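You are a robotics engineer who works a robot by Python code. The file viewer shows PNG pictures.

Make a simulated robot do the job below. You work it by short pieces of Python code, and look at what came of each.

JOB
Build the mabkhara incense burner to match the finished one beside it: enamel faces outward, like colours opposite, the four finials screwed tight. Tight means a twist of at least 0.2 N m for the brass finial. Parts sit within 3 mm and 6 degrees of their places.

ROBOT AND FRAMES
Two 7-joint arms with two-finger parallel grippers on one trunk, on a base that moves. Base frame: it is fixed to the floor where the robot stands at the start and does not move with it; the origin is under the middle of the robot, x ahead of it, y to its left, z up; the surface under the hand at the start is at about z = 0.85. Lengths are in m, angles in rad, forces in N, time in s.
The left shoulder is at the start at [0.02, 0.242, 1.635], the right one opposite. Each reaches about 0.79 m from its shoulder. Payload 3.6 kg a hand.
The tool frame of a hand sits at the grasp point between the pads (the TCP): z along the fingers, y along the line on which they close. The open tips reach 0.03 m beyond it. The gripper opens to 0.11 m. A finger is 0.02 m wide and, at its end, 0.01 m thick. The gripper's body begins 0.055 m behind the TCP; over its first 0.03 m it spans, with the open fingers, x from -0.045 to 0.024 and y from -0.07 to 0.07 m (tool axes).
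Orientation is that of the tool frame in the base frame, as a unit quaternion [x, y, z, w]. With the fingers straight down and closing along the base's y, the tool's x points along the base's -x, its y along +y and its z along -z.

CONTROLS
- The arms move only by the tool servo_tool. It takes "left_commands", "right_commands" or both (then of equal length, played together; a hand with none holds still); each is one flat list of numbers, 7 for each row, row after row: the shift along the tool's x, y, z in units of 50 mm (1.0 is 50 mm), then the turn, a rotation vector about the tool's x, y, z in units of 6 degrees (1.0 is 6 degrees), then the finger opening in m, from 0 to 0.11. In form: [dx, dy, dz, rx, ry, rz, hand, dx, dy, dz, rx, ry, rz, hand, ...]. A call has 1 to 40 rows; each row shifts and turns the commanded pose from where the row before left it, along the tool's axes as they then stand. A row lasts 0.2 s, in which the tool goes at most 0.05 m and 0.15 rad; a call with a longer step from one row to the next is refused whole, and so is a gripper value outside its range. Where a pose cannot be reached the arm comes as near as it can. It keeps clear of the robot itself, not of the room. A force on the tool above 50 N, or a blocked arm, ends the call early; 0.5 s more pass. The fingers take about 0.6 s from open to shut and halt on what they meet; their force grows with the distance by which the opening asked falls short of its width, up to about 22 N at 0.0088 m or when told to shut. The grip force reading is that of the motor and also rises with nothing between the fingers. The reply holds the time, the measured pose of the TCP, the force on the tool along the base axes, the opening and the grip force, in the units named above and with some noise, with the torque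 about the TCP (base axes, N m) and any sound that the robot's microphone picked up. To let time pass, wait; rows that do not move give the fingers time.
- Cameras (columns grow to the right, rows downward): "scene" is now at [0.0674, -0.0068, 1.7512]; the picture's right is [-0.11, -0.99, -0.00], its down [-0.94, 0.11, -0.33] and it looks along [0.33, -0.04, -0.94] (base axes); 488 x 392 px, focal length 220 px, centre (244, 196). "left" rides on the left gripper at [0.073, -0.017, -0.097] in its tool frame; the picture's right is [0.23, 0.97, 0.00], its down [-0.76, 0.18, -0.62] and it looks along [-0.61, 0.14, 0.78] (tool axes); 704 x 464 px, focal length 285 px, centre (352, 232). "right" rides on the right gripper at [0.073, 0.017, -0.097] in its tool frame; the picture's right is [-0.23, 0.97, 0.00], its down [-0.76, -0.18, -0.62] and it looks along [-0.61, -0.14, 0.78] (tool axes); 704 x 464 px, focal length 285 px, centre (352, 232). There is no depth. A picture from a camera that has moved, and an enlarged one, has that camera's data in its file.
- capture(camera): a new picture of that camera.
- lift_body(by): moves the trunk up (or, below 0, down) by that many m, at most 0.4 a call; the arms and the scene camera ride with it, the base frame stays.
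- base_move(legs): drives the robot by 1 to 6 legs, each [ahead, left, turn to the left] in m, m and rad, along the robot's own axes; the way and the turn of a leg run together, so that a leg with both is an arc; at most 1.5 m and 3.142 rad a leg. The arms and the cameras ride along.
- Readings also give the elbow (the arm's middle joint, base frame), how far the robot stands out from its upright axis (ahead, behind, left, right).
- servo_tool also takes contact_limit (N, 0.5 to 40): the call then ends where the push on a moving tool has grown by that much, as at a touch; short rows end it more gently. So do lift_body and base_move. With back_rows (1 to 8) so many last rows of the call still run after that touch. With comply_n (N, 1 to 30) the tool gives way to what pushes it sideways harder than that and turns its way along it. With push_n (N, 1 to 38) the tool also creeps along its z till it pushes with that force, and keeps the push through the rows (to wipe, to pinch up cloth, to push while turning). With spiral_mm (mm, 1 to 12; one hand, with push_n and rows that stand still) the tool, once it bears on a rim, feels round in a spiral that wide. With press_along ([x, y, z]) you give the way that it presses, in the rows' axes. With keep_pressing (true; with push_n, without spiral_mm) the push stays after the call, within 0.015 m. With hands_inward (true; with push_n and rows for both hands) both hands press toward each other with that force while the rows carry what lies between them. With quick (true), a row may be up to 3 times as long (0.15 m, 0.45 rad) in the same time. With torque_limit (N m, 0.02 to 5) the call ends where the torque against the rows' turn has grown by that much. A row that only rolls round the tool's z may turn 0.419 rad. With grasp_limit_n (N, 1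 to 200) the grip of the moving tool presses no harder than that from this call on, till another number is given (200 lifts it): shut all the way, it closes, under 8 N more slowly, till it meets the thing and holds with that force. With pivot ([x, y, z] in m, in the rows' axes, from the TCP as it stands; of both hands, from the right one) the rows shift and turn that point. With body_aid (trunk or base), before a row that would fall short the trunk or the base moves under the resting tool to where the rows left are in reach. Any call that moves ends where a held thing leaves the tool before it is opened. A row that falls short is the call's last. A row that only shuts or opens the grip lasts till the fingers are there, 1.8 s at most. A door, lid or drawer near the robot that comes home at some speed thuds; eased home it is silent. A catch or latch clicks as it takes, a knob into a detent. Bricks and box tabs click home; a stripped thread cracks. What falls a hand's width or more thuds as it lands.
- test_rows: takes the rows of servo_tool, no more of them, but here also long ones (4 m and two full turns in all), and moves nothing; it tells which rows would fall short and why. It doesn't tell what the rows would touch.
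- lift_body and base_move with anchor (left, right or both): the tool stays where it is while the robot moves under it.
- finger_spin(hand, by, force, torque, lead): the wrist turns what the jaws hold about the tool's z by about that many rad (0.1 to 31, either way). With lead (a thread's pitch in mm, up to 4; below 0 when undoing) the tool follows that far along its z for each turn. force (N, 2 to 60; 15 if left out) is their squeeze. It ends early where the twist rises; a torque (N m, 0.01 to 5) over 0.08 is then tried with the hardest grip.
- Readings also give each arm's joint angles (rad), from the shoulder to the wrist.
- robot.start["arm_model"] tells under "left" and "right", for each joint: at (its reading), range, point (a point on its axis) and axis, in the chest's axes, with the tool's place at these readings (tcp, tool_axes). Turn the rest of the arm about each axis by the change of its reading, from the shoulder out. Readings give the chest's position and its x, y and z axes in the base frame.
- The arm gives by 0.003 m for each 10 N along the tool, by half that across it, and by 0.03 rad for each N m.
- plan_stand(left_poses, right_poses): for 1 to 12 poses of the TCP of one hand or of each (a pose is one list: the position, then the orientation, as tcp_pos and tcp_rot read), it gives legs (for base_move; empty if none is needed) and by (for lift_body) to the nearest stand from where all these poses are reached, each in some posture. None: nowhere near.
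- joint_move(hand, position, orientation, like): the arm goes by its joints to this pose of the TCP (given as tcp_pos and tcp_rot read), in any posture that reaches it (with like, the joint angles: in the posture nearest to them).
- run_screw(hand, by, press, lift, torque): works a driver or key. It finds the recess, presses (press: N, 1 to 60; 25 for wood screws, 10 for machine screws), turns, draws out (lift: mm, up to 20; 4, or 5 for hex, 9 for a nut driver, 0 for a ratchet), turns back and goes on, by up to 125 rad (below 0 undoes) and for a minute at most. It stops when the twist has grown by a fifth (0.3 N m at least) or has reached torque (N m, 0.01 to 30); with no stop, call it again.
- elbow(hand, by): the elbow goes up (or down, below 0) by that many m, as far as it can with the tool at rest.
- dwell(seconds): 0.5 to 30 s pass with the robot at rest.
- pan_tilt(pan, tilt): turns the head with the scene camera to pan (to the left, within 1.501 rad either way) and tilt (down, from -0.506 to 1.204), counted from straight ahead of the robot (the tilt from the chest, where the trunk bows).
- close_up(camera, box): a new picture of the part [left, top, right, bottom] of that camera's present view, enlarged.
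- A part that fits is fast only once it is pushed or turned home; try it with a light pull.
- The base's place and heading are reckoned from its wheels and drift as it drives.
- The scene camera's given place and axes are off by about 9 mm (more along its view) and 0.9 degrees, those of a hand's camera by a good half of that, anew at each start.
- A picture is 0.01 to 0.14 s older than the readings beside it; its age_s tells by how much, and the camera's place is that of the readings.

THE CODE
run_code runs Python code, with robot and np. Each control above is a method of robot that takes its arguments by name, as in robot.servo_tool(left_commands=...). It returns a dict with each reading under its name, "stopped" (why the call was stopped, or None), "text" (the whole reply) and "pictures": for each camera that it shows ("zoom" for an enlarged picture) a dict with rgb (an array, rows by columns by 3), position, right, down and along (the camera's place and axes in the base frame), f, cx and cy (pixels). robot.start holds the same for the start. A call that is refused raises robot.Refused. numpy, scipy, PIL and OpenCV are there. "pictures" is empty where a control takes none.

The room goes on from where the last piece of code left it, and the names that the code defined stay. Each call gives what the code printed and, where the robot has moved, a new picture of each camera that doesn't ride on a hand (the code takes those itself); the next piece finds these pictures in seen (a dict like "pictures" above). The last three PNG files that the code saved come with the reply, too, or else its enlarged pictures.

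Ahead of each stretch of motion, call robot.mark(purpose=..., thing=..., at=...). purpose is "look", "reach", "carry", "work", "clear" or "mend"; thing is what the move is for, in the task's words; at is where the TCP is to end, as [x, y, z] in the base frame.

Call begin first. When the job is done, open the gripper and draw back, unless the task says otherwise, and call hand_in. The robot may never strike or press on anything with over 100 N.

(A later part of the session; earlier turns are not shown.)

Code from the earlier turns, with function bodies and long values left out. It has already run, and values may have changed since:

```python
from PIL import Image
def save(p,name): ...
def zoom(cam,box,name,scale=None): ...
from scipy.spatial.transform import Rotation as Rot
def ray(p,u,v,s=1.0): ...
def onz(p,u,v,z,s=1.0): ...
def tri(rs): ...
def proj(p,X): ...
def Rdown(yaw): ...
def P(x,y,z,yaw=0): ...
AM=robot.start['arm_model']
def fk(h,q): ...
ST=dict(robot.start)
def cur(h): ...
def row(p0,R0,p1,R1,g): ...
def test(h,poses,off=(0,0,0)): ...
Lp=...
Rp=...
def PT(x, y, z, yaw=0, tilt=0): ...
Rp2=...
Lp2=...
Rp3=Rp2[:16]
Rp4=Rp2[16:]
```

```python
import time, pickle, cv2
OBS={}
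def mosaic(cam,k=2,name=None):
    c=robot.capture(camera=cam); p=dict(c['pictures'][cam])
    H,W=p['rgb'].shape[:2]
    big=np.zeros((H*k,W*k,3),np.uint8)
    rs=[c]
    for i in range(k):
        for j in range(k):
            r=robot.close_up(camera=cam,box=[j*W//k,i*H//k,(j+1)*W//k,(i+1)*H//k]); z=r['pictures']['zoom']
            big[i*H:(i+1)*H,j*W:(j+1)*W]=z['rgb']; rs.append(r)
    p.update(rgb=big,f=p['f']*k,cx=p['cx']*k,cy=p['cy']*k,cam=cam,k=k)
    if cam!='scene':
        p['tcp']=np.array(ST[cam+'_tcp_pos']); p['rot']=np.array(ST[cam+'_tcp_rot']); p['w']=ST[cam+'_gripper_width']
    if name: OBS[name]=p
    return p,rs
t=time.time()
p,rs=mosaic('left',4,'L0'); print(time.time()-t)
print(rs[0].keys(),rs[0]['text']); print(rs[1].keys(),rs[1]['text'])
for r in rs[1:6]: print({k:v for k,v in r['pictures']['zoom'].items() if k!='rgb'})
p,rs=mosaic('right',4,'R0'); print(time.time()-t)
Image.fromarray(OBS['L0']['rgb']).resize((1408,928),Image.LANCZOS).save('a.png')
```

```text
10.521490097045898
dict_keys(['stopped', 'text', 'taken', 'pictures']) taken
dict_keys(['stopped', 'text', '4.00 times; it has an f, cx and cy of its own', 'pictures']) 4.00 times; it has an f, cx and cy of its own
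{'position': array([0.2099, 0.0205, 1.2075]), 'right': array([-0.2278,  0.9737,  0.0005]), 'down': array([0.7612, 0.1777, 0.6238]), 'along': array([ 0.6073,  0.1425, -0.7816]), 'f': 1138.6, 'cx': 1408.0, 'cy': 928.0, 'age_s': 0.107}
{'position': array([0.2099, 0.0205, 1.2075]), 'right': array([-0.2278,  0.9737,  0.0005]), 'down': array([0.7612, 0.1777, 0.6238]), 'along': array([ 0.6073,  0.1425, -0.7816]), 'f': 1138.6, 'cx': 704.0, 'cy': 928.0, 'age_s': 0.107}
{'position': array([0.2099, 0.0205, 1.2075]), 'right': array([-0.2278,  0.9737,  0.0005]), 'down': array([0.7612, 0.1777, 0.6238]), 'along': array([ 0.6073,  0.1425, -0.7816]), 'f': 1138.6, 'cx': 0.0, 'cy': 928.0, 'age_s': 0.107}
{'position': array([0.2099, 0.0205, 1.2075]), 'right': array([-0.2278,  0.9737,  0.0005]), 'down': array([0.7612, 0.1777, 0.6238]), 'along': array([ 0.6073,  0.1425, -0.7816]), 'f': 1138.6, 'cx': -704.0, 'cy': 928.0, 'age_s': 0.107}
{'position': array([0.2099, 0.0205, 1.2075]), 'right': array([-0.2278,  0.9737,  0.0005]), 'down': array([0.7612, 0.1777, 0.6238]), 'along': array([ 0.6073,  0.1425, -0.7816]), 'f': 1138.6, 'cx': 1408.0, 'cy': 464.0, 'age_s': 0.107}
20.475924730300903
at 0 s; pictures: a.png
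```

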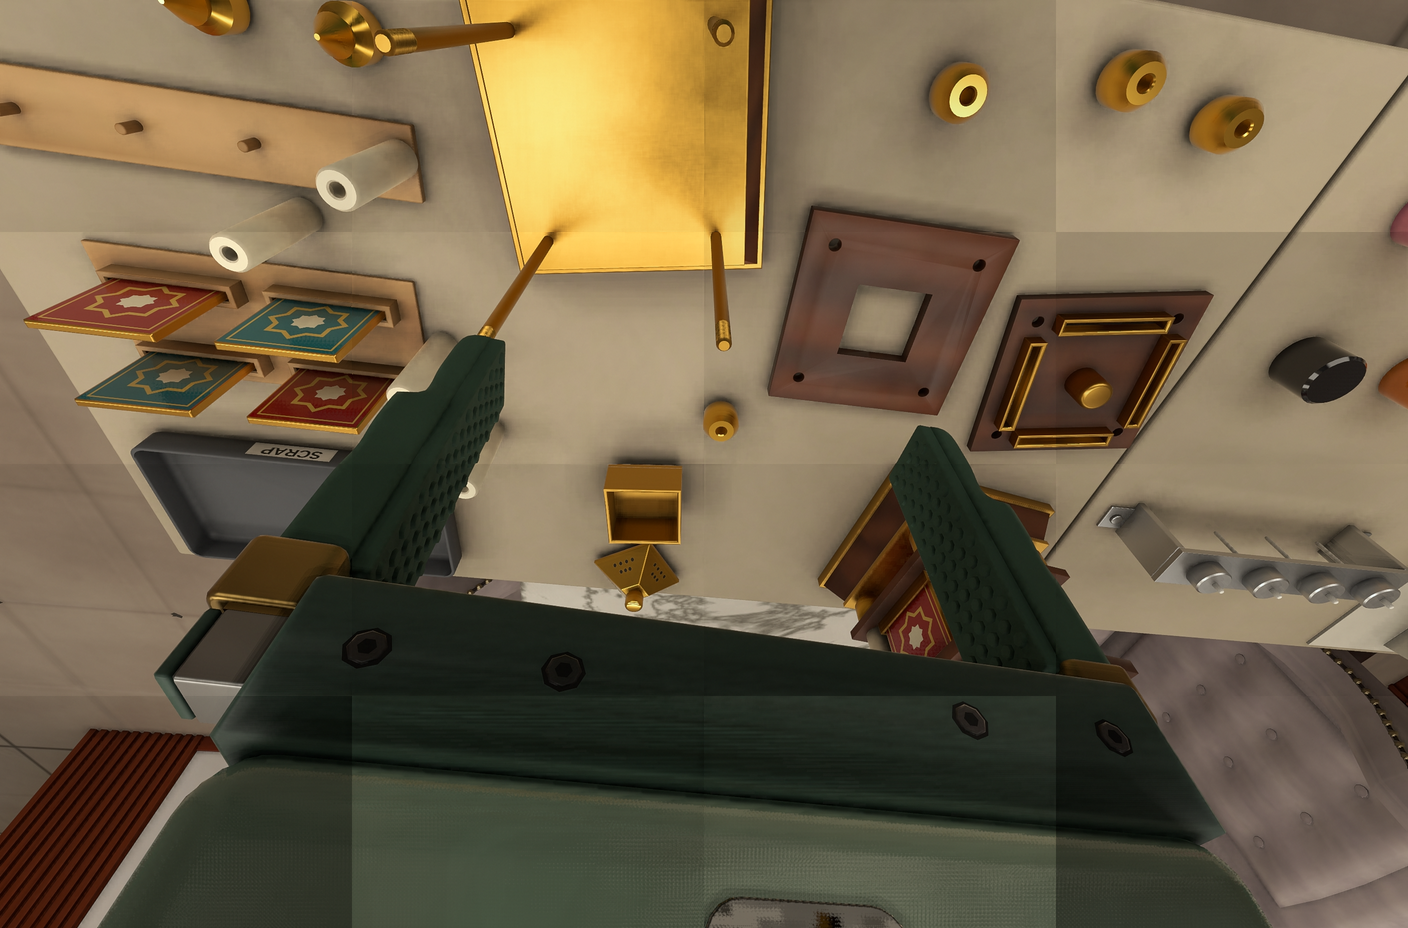

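```python
LOG=[]
def upd(r,show=True):
    for k,v in r.items():
        if k not in('pictures','text'): ST[k]=v
    LOG.append({k:v for k,v in r.items() if k!='pictures'})
    if show: print(r['text'])
    return r
robot.mark(purpose='reach',thing='brass bead (take a working stand)',at=[0.283,0.037,1.11])
r=upd(robot.base_move(legs=[[-0.075,0,0]],anchor='both'))
r=upd(robot.lift_body(by=-0.1,anchor='left'))
```

```text
t: 2.2
left_tcp_pos: [0.2828, 0.037, 1.1118]
left_tcp_rot: [0.0, 1.0, 0.0, -0.001]
left_contact_force: [0.3, -0.5, 0.2]
left_ft_torque: [-0.03, -0.02, -0.01]
left_gripper_width: 0.1096
left_gripper_force: 0.1
left_joint angles: [0.253, -0.086, -0.607, 1.274, 0.663, -1.857, 1.194]
left_elbow: [0.0473, 0.198, 1.3428]
right_tcp_pos: [0.304, -0.2767, 1.2021]
right_tcp_rot: [0.0, 1.0, 0.0, 0.0]
right_contact_force: [0.9, -0.6, 0.8]
right_ft_torque: [0.0, 0.02, 0.0]
right_gripper_width: 0.1099
right_gripper_force: 0.2
right_joint angles: [0.18, 0.347, -0.222, 1.724, 1.22, -2.286, 1.101]
right_elbow: [0.0267, -0.3411, 1.3488]
trunk travel left (down, up): [-0.748, 0.015]
robot x, y, heading: [-0.0753, 0.0015, 0.003]
stands out: [0.438, 0.302, 0.3, 0.408]
chest position: [-0.0741, 0.0001, 1.635]
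chest axes: [[1.0, 0.0003, -0.0003], [-0.0003, 1.0, 0.0002], [0.0003, -0.0002, 1.0]]
head pan, tilt: [-0.115, 1.234]
t: 3.3
left_tcp_pos: [0.2828, 0.0368, 1.1123]
left_tcp_rot: [0.0, 1.0, 0.0, 0.0]
left_contact_force: [-0.4, 0.0, -0.3]
left_ft_torque: [0.01, -0.01, 0.02]
left_gripper_width: 0.1096
left_gripper_force: 0.0
left_joint angles: [0.236, -0.099, -0.576, 1.363, 0.693, -1.972, 1.232]
left_elbow: [0.0385, 0.1951, 1.3158]
left hand out of reach, approached as far as the arm can: row 1
right_tcp_pos: [0.3042, -0.2764, 1.18]
right_tcp_rot: [0.0, 1.0, 0.0, 0.0]
right_contact_force: [-0.3, 0.2, 0.5]
right_ft_torque: [0.03, -0.03, -0.01]
right_gripper_width: 0.1099
right_gripper_force: 0.0
right_joint angles: [0.178, 0.347, -0.222, 1.726, 1.218, -2.286, 1.1]
right_elbow: [0.0243, -0.3452, 1.3239]
trunk travel left (down, up): [-0.726, 0.037]
robot x, y, heading: [-0.0752, 0.0015, 0.003]
stands out: [0.437, 0.302, 0.3, 0.408]
chest position: [-0.0745, 0.0002, 1.6126]
chest axes: [[1.0, 0.0003, -0.0007], [-0.0003, 1.0, 0.0001], [0.0007, -0.0001, 1.0]]
head pan, tilt: [-0.115, 1.234]
at 3 s; pictures: scene
```

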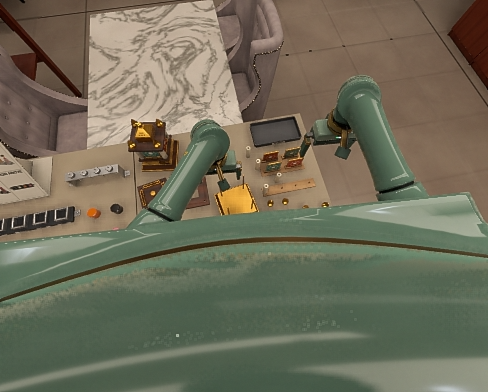

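```python
p,rs=mosaic('left',4,'L1'); print({k:v for k,v in p.items() if k!='rgb'})
p,rs=mosaic('right',4,'R1'); print({k:v for k,v in p.items() if k!='rgb'})
print(test('left',[P(.23,.2,1.112),P(.23,.2,1.25),P(.23,.2,1.37)])['text'])
print(test('left',[P(.283,.037,1.2),P(.283,.037,1.3),P(.283,.037,1.49)])['text'])
zs=zoom('scene',[120,110,340,240],'a.png',2.5)
```

```text
{'position': array([0.2098, 0.0206, 1.208 ]), 'right': array([-0.2286,  0.9735,  0.    ]), 'down': array([0.7612, 0.1786, 0.6235]), 'along': array([ 0.607 ,  0.1425, -0.7818]), 'f': 1138.4, 'cx': 1408.0, 'cy': 928.0, 'age_s': 0.117, 'cam': 'left', 'k': 4, 'tcp': array([0.2828, 0.0368, 1.1123]), 'rot': array([0., 1., 0., 0.]), 'w': 0.1096}
{'position': array([ 0.2314, -0.2601,  1.2763]), 'right': array([0.2256, 0.9742, 0.0014]), 'down': array([ 0.7611, -0.1772,  0.6239]), 'along': array([ 0.6081, -0.1396, -0.7815]), 'f': 1138.4, 'cx': 1408.0, 'cy': 928.0, 'age_s': 0.125, 'cam': 'right', 'k': 4, 'tcp': array([ 0.3042, -0.2764,  1.18  ]), 'rot': array([0., 1., 0., 0.]), 'w': 0.1099}
every row is in reach
every row is in reach
at 3 s; pictures: scene, a.png
```

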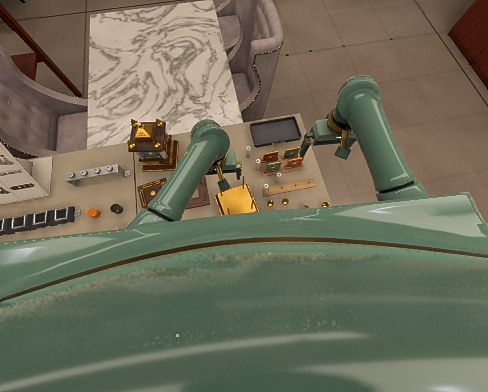

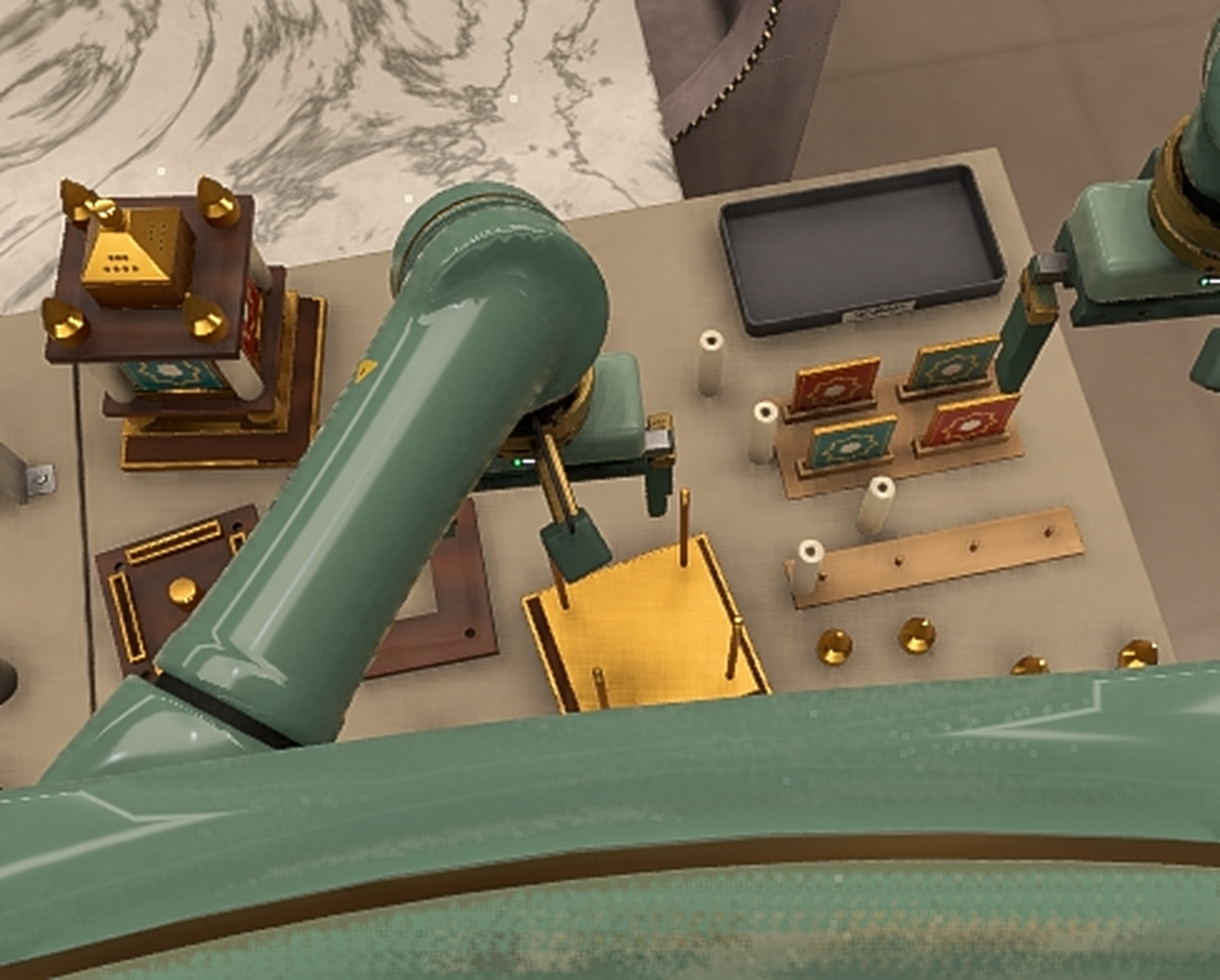

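```python
from scipy.spatial.transform import Slerp
GRIP={'left':0.11,'right':0.11}
def plan(h,wps,g=None,step=0.04,rstep=0.13,blend=0.03,start=None,ease=True,gfrom=0.0):
    """smooth path through waypoints (pos+quat); returns list of (p,R,g)"""
    p0,R0=start if start is not None else cur(h)
    ps=[p0]+[np.array(w[:3],float) for w in wps]; Rs=[R0]+[Rot.from_quat(w[3:7]) for w in wps]
    # dense polyline in 'row' units
    L=[max(np.linalg.norm(ps[i+1]-ps[i])/step,(Rs[i].inv()*Rs[i+1]).magnitude()/rstep,1e-6) for i in range(len(wps))]
    s=np.concatenate([[0],np.cumsum(L)]); sl=Slerp(s,Rot.concatenate(Rs))
    def pos(x): return np.array([np.interp(x,s,[p[i] for p in ps]) for i in range(3)])
    tot=s[-1]
    if ease and tot>1.5:
        n=int(np.ceil(tot+1.0)); w=np.ones(n); w[0]=0.6; w[-1]=0.4
    else:
        n=max(1,int(np.ceil(tot))); w=np.ones(n)
    xs=np.cumsum(w)/w.sum()*tot
    out=[]
    for i,x in enumerate(xs):
        x=min(x,tot); b=min(blend/step,x,tot-x)
        p=np.mean([pos(x+d) for d in np.linspace(-b,b,7)],axis=0) if b>0 else pos(x)
        gg=GRIP[h] if (g is None or x/tot<gfrom) else g
        out.append((p,sl([x])[0],gg))
    return out
def torows(h,pl,start=None):
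    p,R=start if start is not None else cur(h); rows=[]
    for p1,R1,g in pl:
        rows+=row(p,R,p1,R1,g); p,R=p1,R1
    return rows
def brief(h):
    p,R=cur(h); M=R.as_matrix()
    yaw=np.degrees(np.arctan2(-M[0,1],M[1,1]))
    print(h,'t',ST['t'],'p',p,'yaw %.2f'%yaw,'zaxis',M[:,2],'F',ST[h+'_contact_force'],'T',ST[h+'_ft_torque'],'w',ST[h+'_gripper_width'],'gf',ST[h+'_gripper_force'],'\n   q',ST[h+'_joint angles'],'elb',ST[h+'_elbow'],'chest',ST['chest position'],'stopped',ST['stopped'])
KNOWN=set(robot.start.keys())
def extra(r):
    for l in r['text'].split('\n'):
        if l.split(':')[0] not in KNOWN: print('  >>',l)
def go(h,wps,g=None,check=True,kw={},**k):
    pl=plan(h,wps,g,**k); rows=torows(h,pl)
    assert len(pl)<=40,len(pl)
    if check:
        t=robot.test_rows(**{h+'_commands':rows})['text']
        if 'every row is in reach' not in t: print('NOT MOVED',t); return None
    r=upd(robot.servo_tool(**{h+'_commands':rows},**kw),False)
    GRIP[h]=pl[-1][2]
    brief(h); extra(r); return r
robot.mark(purpose='reach',thing='first brass bead',at=[0.212,0.16,1.11])
r=go('left',[P(.212,.165,1.112,-40)],g=0.05)
p,rs=mosaic('left',4,'L2'); print({k:v for k,v in p.items() if k!='rgb'})
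Image.fromarray(p['rgb']).resize((1408,928),Image.LANCZOS).save('a.png')
```

```text
left t 5.0 p [0.2101 0.167  1.1096] yaw -40.49 zaxis [ 0.0019 -0.0007 -1.    ] F [0.4, -0.1, 0.4] T [0.0, -0.01, 0.0] w 0.0501 gf 0.1 
   q [0.023, 0.353, -0.609, 1.81, 0.949, -1.974, 0.592] elb [-0.0239, 0.3354, 1.3175] chest [-0.0745, 0.0005, 1.6126] stopped None
  >> left joints allow a turn about the tool's z of: [4.014, -1.571]
{'position': array([0.1454, 0.1999, 1.2072]), 'right': array([0.4584, 0.8887, 0.0009]), 'down': array([ 0.6924, -0.3578,  0.6265]), 'along': array([ 0.5571, -0.2866, -0.7794]), 'f': 1138.4, 'cx': 1408.0, 'cy': 928.0, 'age_s': 0.11, 'cam': 'left', 'k': 4, 'tcp': array([0.2101, 0.167 , 1.1096]), 'rot': array([0.346, 0.938, 0.   , 0.001]), 'w': 0.0501}
at 5 s; pictures: scene, a.png
```

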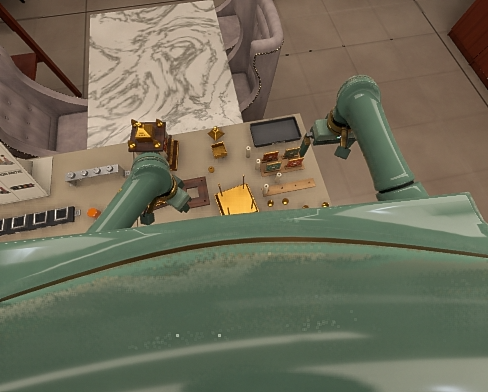

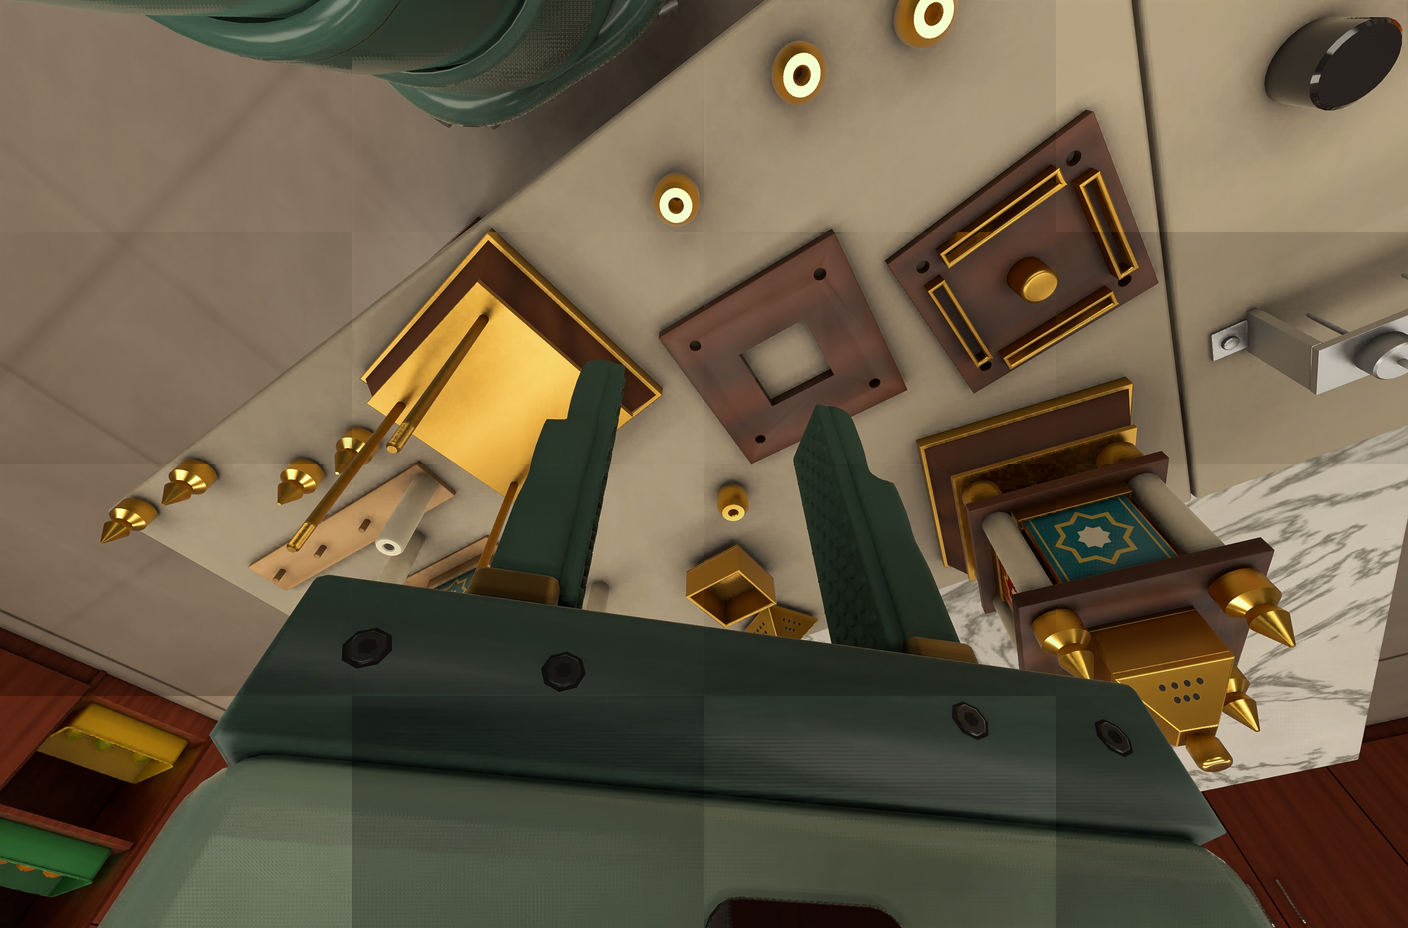

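```python
robot.mark(purpose='reach',thing='first brass bead',at=[0.21,0.167,1.01])
r=upd(robot.lift_body(by=-0.1))
p,rs=mosaic('left',4,'L3'); print({k:v for k,v in p.items() if k!='rgb'})
Image.fromarray(p['rgb']).resize((1408,928),Image.LANCZOS).save('a.png')
p,rs=mosaic('right',4,'R3'); print({k:v for k,v in p.items() if k!='rgb'})
Image.fromarray(p['rgb']).resize((1408,928),Image.LANCZOS).save('b.png')
```

```text
t: 6.7
left_tcp_pos: [0.2108, 0.1657, 1.0106]
left_tcp_rot: [0.343, 0.939, -0.001, 0.001]
left_contact_force: [-0.7, 0.4, 0.9]
left_ft_torque: [0.01, -0.01, 0.01]
left_gripper_width: 0.0501
left_gripper_force: 0.1
left_joint angles: [0.049, 0.382, -0.651, 1.817, 0.974, -1.967, 0.632]
left_elbow: [-0.0188, 0.3399, 1.219]
right_tcp_pos: [0.3032, -0.2756, 1.0803]
right_tcp_rot: [0.0, 1.0, 0.0, 0.0]
right_contact_force: [0.4, -0.6, -0.2]
right_ft_torque: [-0.02, -0.01, -0.02]
right_gripper_width: 0.1099
right_gripper_force: 0.0
right_joint angles: [0.297, 0.609, -0.539, 1.735, 1.358, -2.049, 1.225]
right_elbow: [0.0457, -0.4067, 1.2659]
trunk travel left (down, up): [-0.626, 0.137]
robot x, y, heading: [-0.0752, 0.0015, 0.003]
stands out: [0.435, 0.302, 0.414, 0.486]
chest position: [-0.074, 0.0004, 1.5125]
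chest axes: [[1.0, 0.0003, -0.0047], [-0.0003, 1.0, 0.0001], [0.0047, -0.0001, 1.0]]
head pan, tilt: [-0.115, 1.234]
{'position': array([0.1457, 0.1993, 1.1083]), 'right': array([0.4551, 0.8905, 0.0004]), 'down': array([ 0.6961, -0.356 ,  0.6235]), 'along': array([ 0.5553, -0.2834, -0.7819]), 'f': 1138.4, 'cx': 1408.0, 'cy': 928.0, 'age_s': 0.116, 'cam': 'left', 'k': 4, 'tcp': array([0.2108, 0.1657, 1.0106]), 'rot': array([ 0.343,  0.939, -0.001,  0.001]), 'w': 0.0501}
{'position': array([ 0.2305, -0.2599,  1.177 ]), 'right': array([0.2273, 0.9738, 0.0006]), 'down': array([ 0.7617, -0.1783,  0.6229]), 'along': array([ 0.6067, -0.1412, -0.7823]), 'f': 1138.4, 'cx': 1408.0, 'cy': 928.0, 'age_s': 0.125, 'cam': 'right', 'k': 4, 'tcp': array([ 0.3032, -0.2756,  1.0803]), 'rot': array([0., 1., 0., 0.]), 'w': 0.1099}
at 7 s; pictures: scene, a.png, b.png
```

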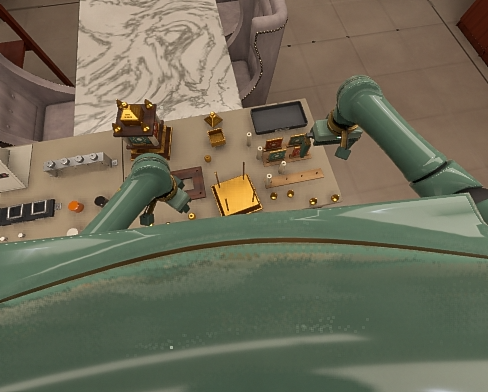

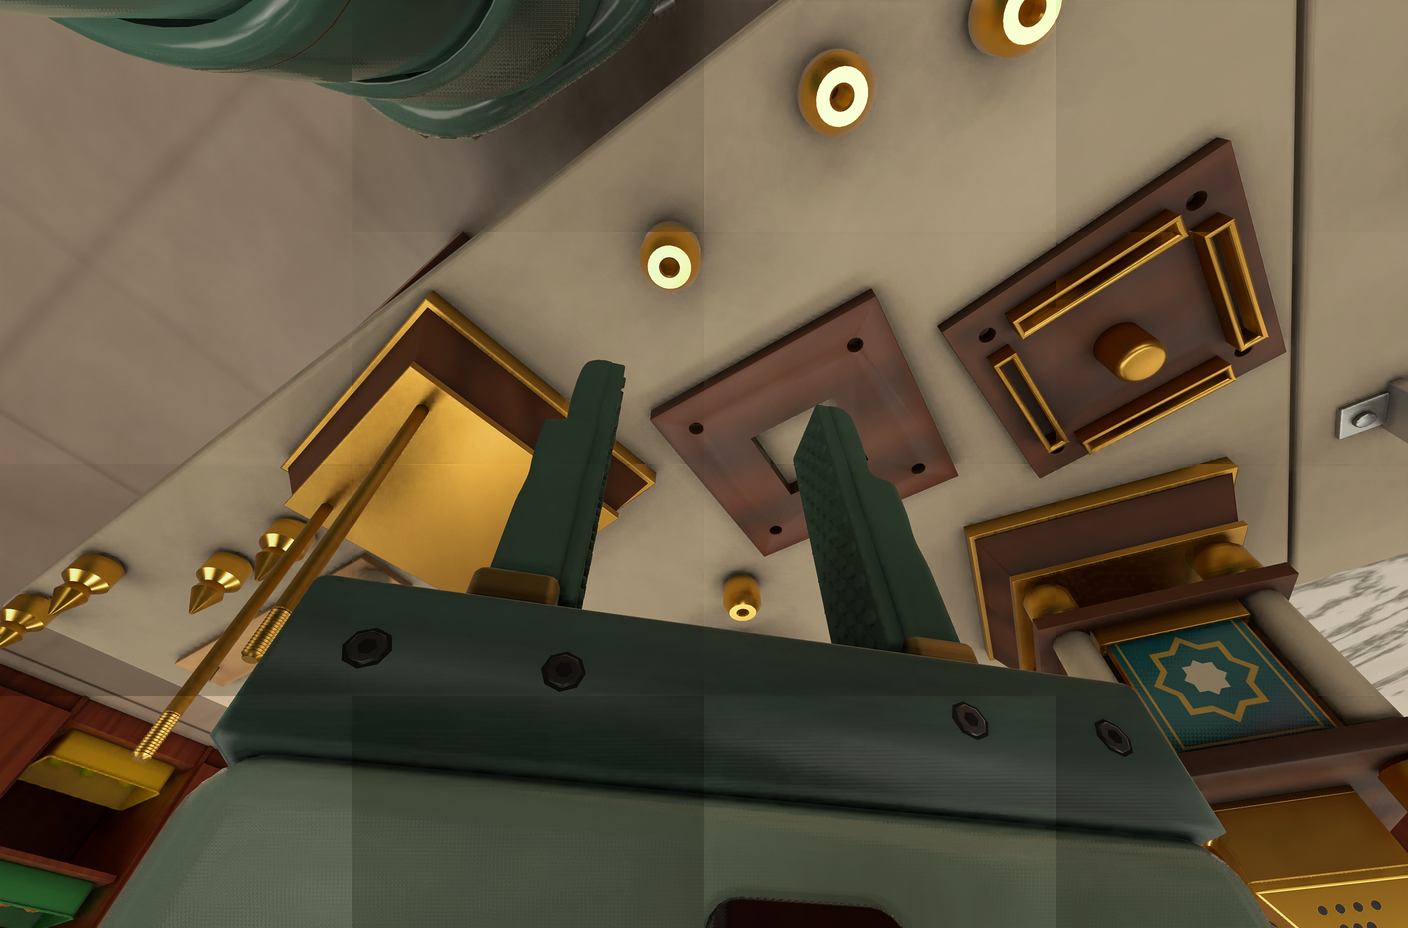

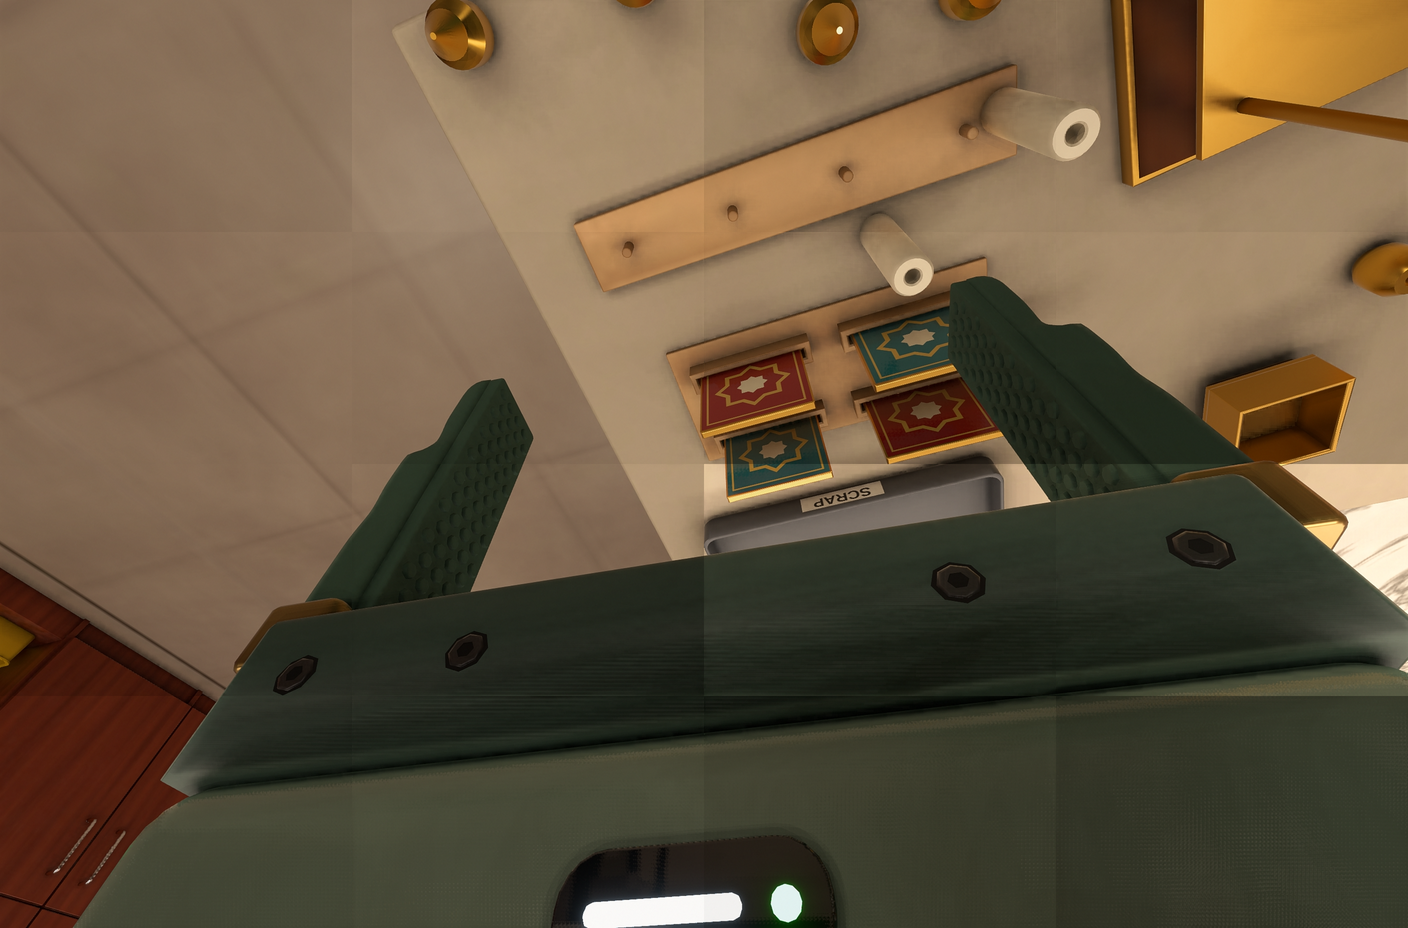

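```python
r=upd(robot.lift_body(by=-0.14,anchor='both'))
p,rs=mosaic('left',2,'L4'); print({k:v for k,v in p.items() if k!='rgb'})
Image.fromarray(p['rgb']).save('a.png')
```

```text
t: 9.5
left_tcp_pos: [0.2108, 0.1646, 1.0122]
left_tcp_rot: [0.343, 0.939, -0.001, 0.001]
left_contact_force: [0.0, -0.4, -0.1]
left_ft_torque: [0.0, -0.03, 0.01]
left_gripper_width: 0.0501
left_gripper_force: 0.1
left_joint angles: [0.23, 0.48, -0.66, 2.236, 1.742, -2.738, 1.396]
left_elbow: [0.0342, 0.3727, 1.0979]
right_tcp_pos: [0.3038, -0.2763, 1.081]
right_tcp_rot: [0.0, 1.0, 0.0, 0.0]
right_contact_force: [-0.6, 0.5, -0.1]
right_ft_torque: [0.0, -0.02, -0.02]
right_gripper_width: 0.1099
right_gripper_force: 0.0
right_joint angles: [0.597, 0.838, -0.637, 2.04, 1.96, -2.407, 1.73]
right_elbow: [0.0966, -0.4633, 1.1961]
trunk travel left (down, up): [-0.486, 0.277]
robot x, y, heading: [-0.0752, 0.0015, 0.003]
stands out: [0.434, 0.302, 0.443, 0.54]
chest position: [-0.0633, -0.0006, 1.3727]
chest axes: [[0.9995, 0.0003, -0.033], [-0.0003, 1.0, 0.0], [0.033, 0.0, 0.9995]]
head pan, tilt: [-0.115, 1.234]
{'position': array([0.146 , 0.2004, 1.1086]), 'right': array([0.4539, 0.8911, 0.0007]), 'down': array([ 0.696 , -0.355 ,  0.6241]), 'along': array([ 0.5565, -0.2827, -0.7813]), 'f': 569.2, 'cx': 704.0, 'cy': 464.0, 'age_s': 0.104, 'cam': 'left', 'k': 2, 'tcp': array([0.2108, 0.1646, 1.0122]), 'rot': array([ 0.343,  0.939, -0.001,  0.001]), 'w': 0.0501}
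at 9 s; pictures: scene, a.png
```

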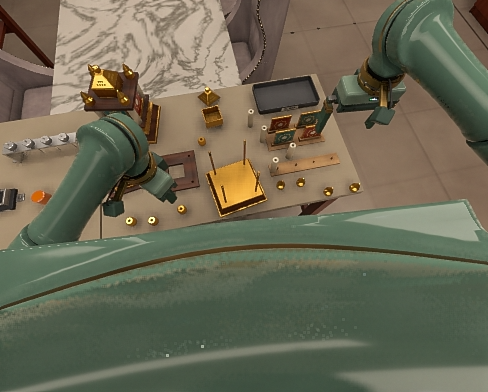

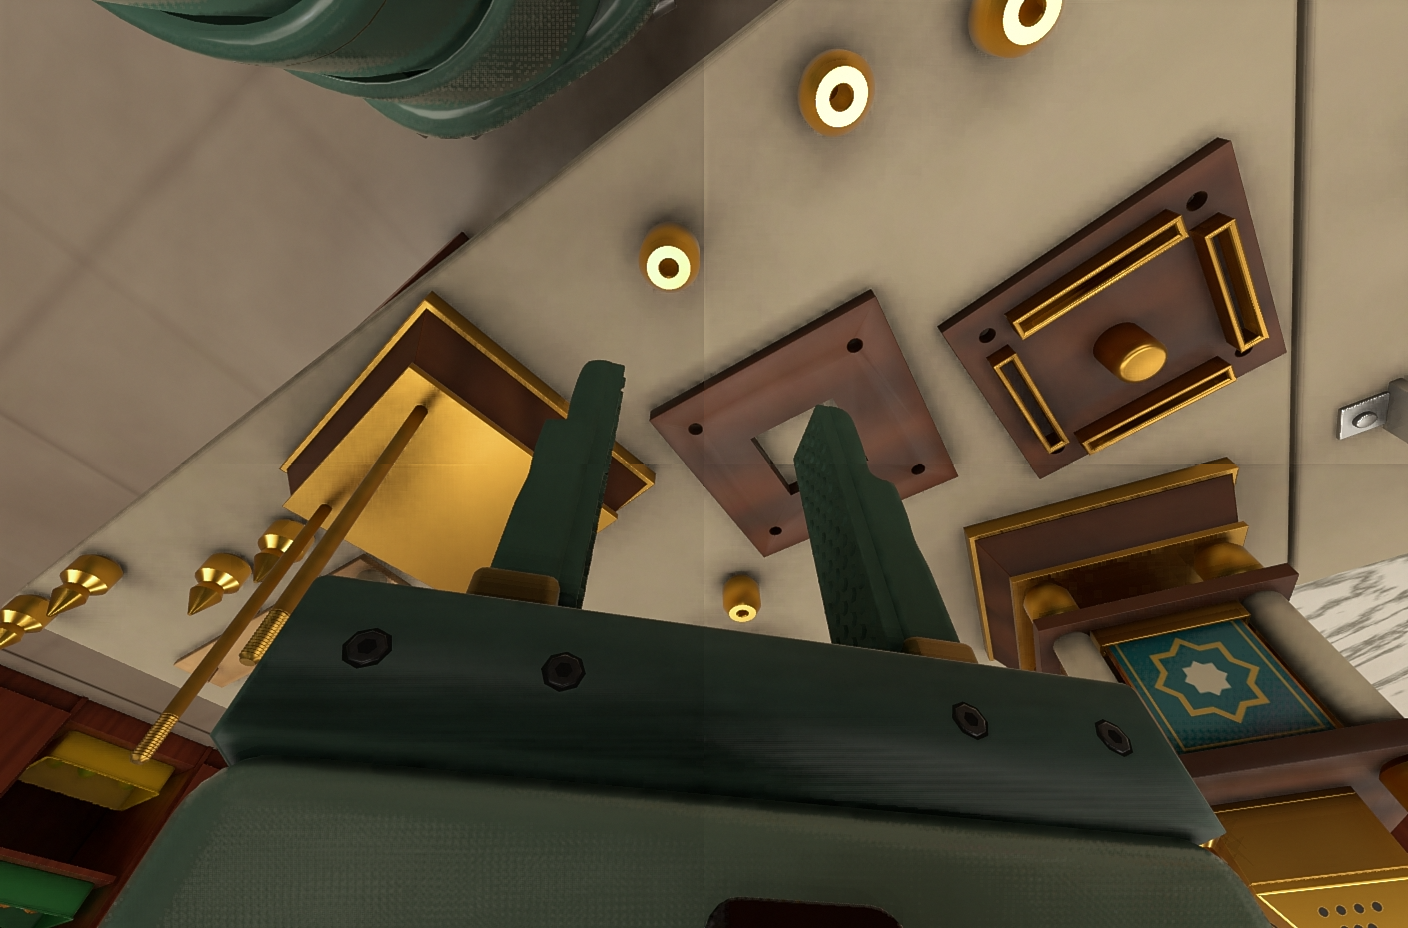

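```python
for h,ps in (('left',Lp),('right',Rp),('right',Rp3),('right',Rp4),('left',Lp2)):
    print(test(h,ps)['text'][:330])
print(robot.plan_stand(left_poses=[P(.212,.155,.885),P(.188,.237,.885),P(.43,.086,.885),P(.236,-.062,1.07),P(.2135,.027,.94),P(.347,.323,.89)],right_poses=[P(.46,-.27,.935,95),P(.2135,.027,1.1,104),P(.30,.049,.97,104),P(.5,-.1,.93,30),P(.24,-.35,.885)])['text'])
for n,h,p in [('bead4','left',P(.43,.086,.885)),('cup','left',P(.505,.04,.89)),('lid','left',P(.6,.05,.91)),('panel','right',P(.46,-.27,.93)),('col4','right',P(.5,-.1,.93))]:
    r=robot.plan_stand(**{h+'_poses':[p]}); print(n,r['text'].replace('\n',' | '))
zs=zoom('scene',[80,50,380,230],'a.png',2.5)
```

```text
every row is in reach
right hand would fall short: row 14 (row 14: the arm is stretched; short by 0.065 m and 0.0 rad; the last pose is in reach with the trunk moved by -0.15 m; with body_aid the robot looks for a place from which the rows are in reach)
every row is in reach
every row is in reach
left hand would fall short: row 2, 7, 8 (row 2: the arm is stretched; short by 0.007 m and 0.0 rad; the last pose is in reach with the trunk moved by -0.2 m; with body_aid the robot looks for a place from which the rows are in reach)
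legs: []
by: -0.1
bead4 legs: [] | by: -0.2
cup legs: [] | by: -0.4
lid legs: [[0.075, -0.075, 0.0], [0.0, 0.0, -0.262]] | by: -0.2
panel legs: [] | by: -0.2
col4 legs: [[0.075, 0.075, 0.0]] | by: -0.1
at 9 s; pictures: scene, a.png
```

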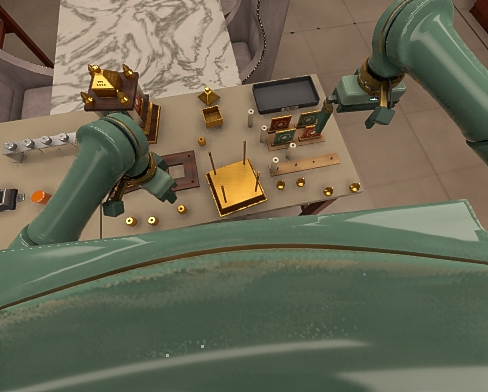

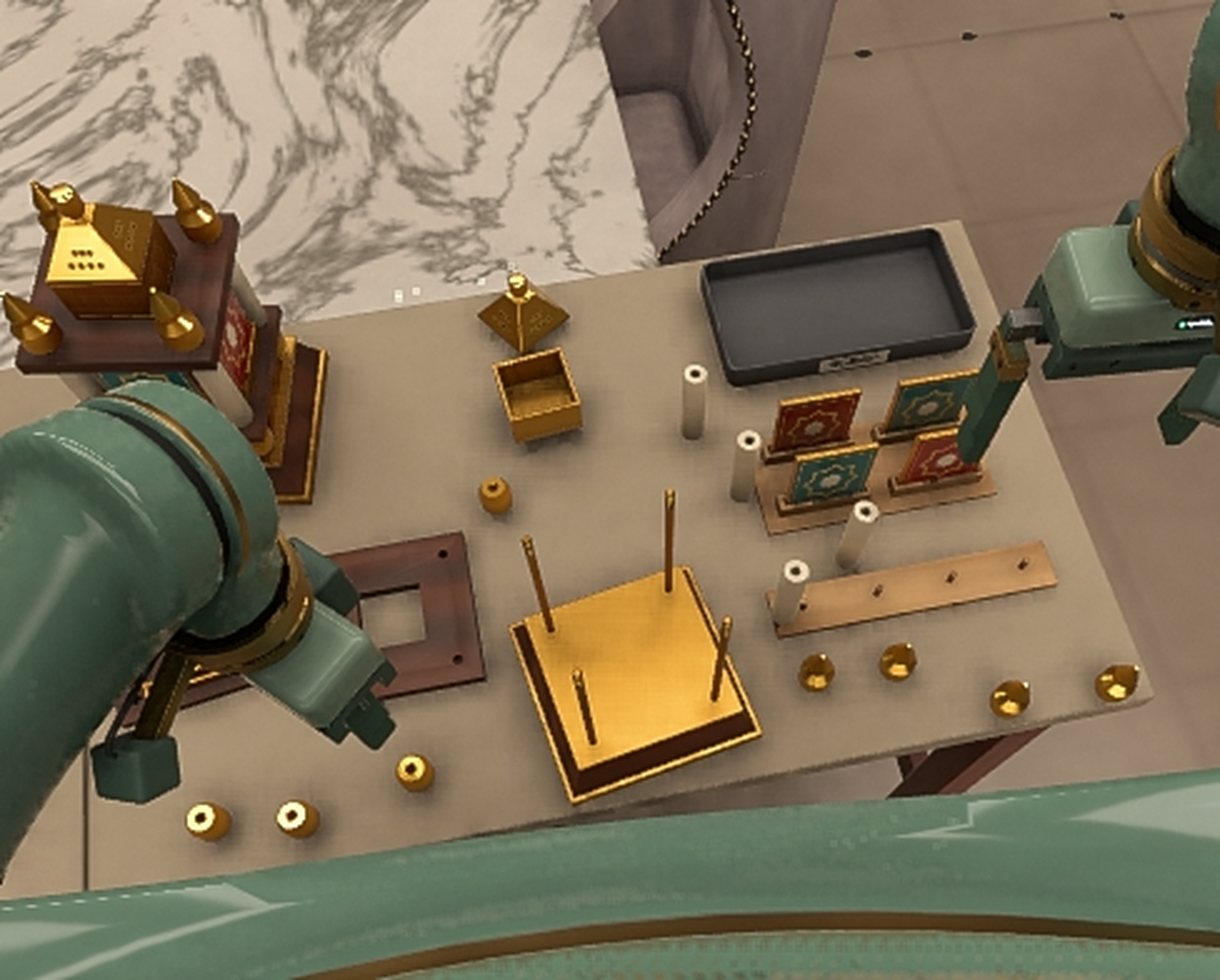

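```python
from PIL import ImageDraw
def crop(p,c,half,out=500,gamma=1.0,marks=(),grid=None):
    """c, marks in full-res px of p (edge convention)"""
    x0,y0=c[0]-half,c[1]-half; s=out/(2*half)
    M=np.array([[s,0,(0.5-x0)*s-0.5],[0,s,(0.5-y0)*s-0.5]])
    im=cv2.warpAffine(p['rgb'],M,(out,out),flags=cv2.INTER_CUBIC)
    if gamma!=1: im=(255*(im/255.)**gamma).astype(np.uint8)
    im=Image.fromarray(im); d=ImageDraw.Draw(im)
    if grid:
        for gx in np.arange(np.ceil(x0/grid)*grid,x0+2*half,grid):
            d.line([((gx-x0)*s,0),((gx-x0)*s,8)],fill=(0,255,255)); d.text(((gx-x0)*s+2,8),str(int(gx)),fill=(0,255,255))
        for gy in np.arange(np.ceil(y0/grid)*grid,y0+2*half,grid):
            d.line([(0,(gy-y0)*s),(8,(gy-y0)*s)],fill=(0,255,255)); d.text((10,(gy-y0)*s-5),str(int(gy)),fill=(0,255,255))
    for m in marks:
        m=np.array(m,float)
        if m.ndim==1:
            u,v=(m[0]-x0)*s,(m[1]-y0)*s; d.line([(u-5,v),(u+5,v)],fill=(255,0,255)); d.line([(u,v-5),(u,v+5)],fill=(255,0,255))
        else:
            for q in m:
                u,v=(q[0]-x0)*s,(q[1]-y0)*s; d.rectangle([u-0.5,v-0.5,u+0.5,v+0.5],fill=(0,255,0))
    return im
def montage(ims,cols,name,labels=None):
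    w,h=ims[0].size; rows=(len(ims)+cols-1)//cols
    M=Image.new('RGB',(w*cols,h*rows))
    for i,im in enumerate(ims):
        if labels: ImageDraw.Draw(im).text((4,h-14),labels[i],fill=(255,255,255),stroke_width=2,stroke_fill=(0,0,0))
        M.paste(im,((i%cols)*w,(i//cols)*h))
    M.save(name)
ims=[crop(OBS['L1'],(960,760),125,gamma=.55),crop(OBS['L1'],(1850,930),125,gamma=.55),crop(OBS['L2'],(1200,800),125,gamma=.55),crop(OBS['L2'],(1660,890),125,gamma=.55),crop(OBS['R3'],(980,840),125,gamma=.55),crop(OBS['R3'],(1970,640),125,gamma=.55)]
montage(ims,3,'a.png',['L1 (835,635)','L1 (1725,805)','L2 (1075,675)','L2 (1535,765)','R3 (855,715)','R3 (1845,515)'])
```

```text
at 9 s; pictures: a.png
```

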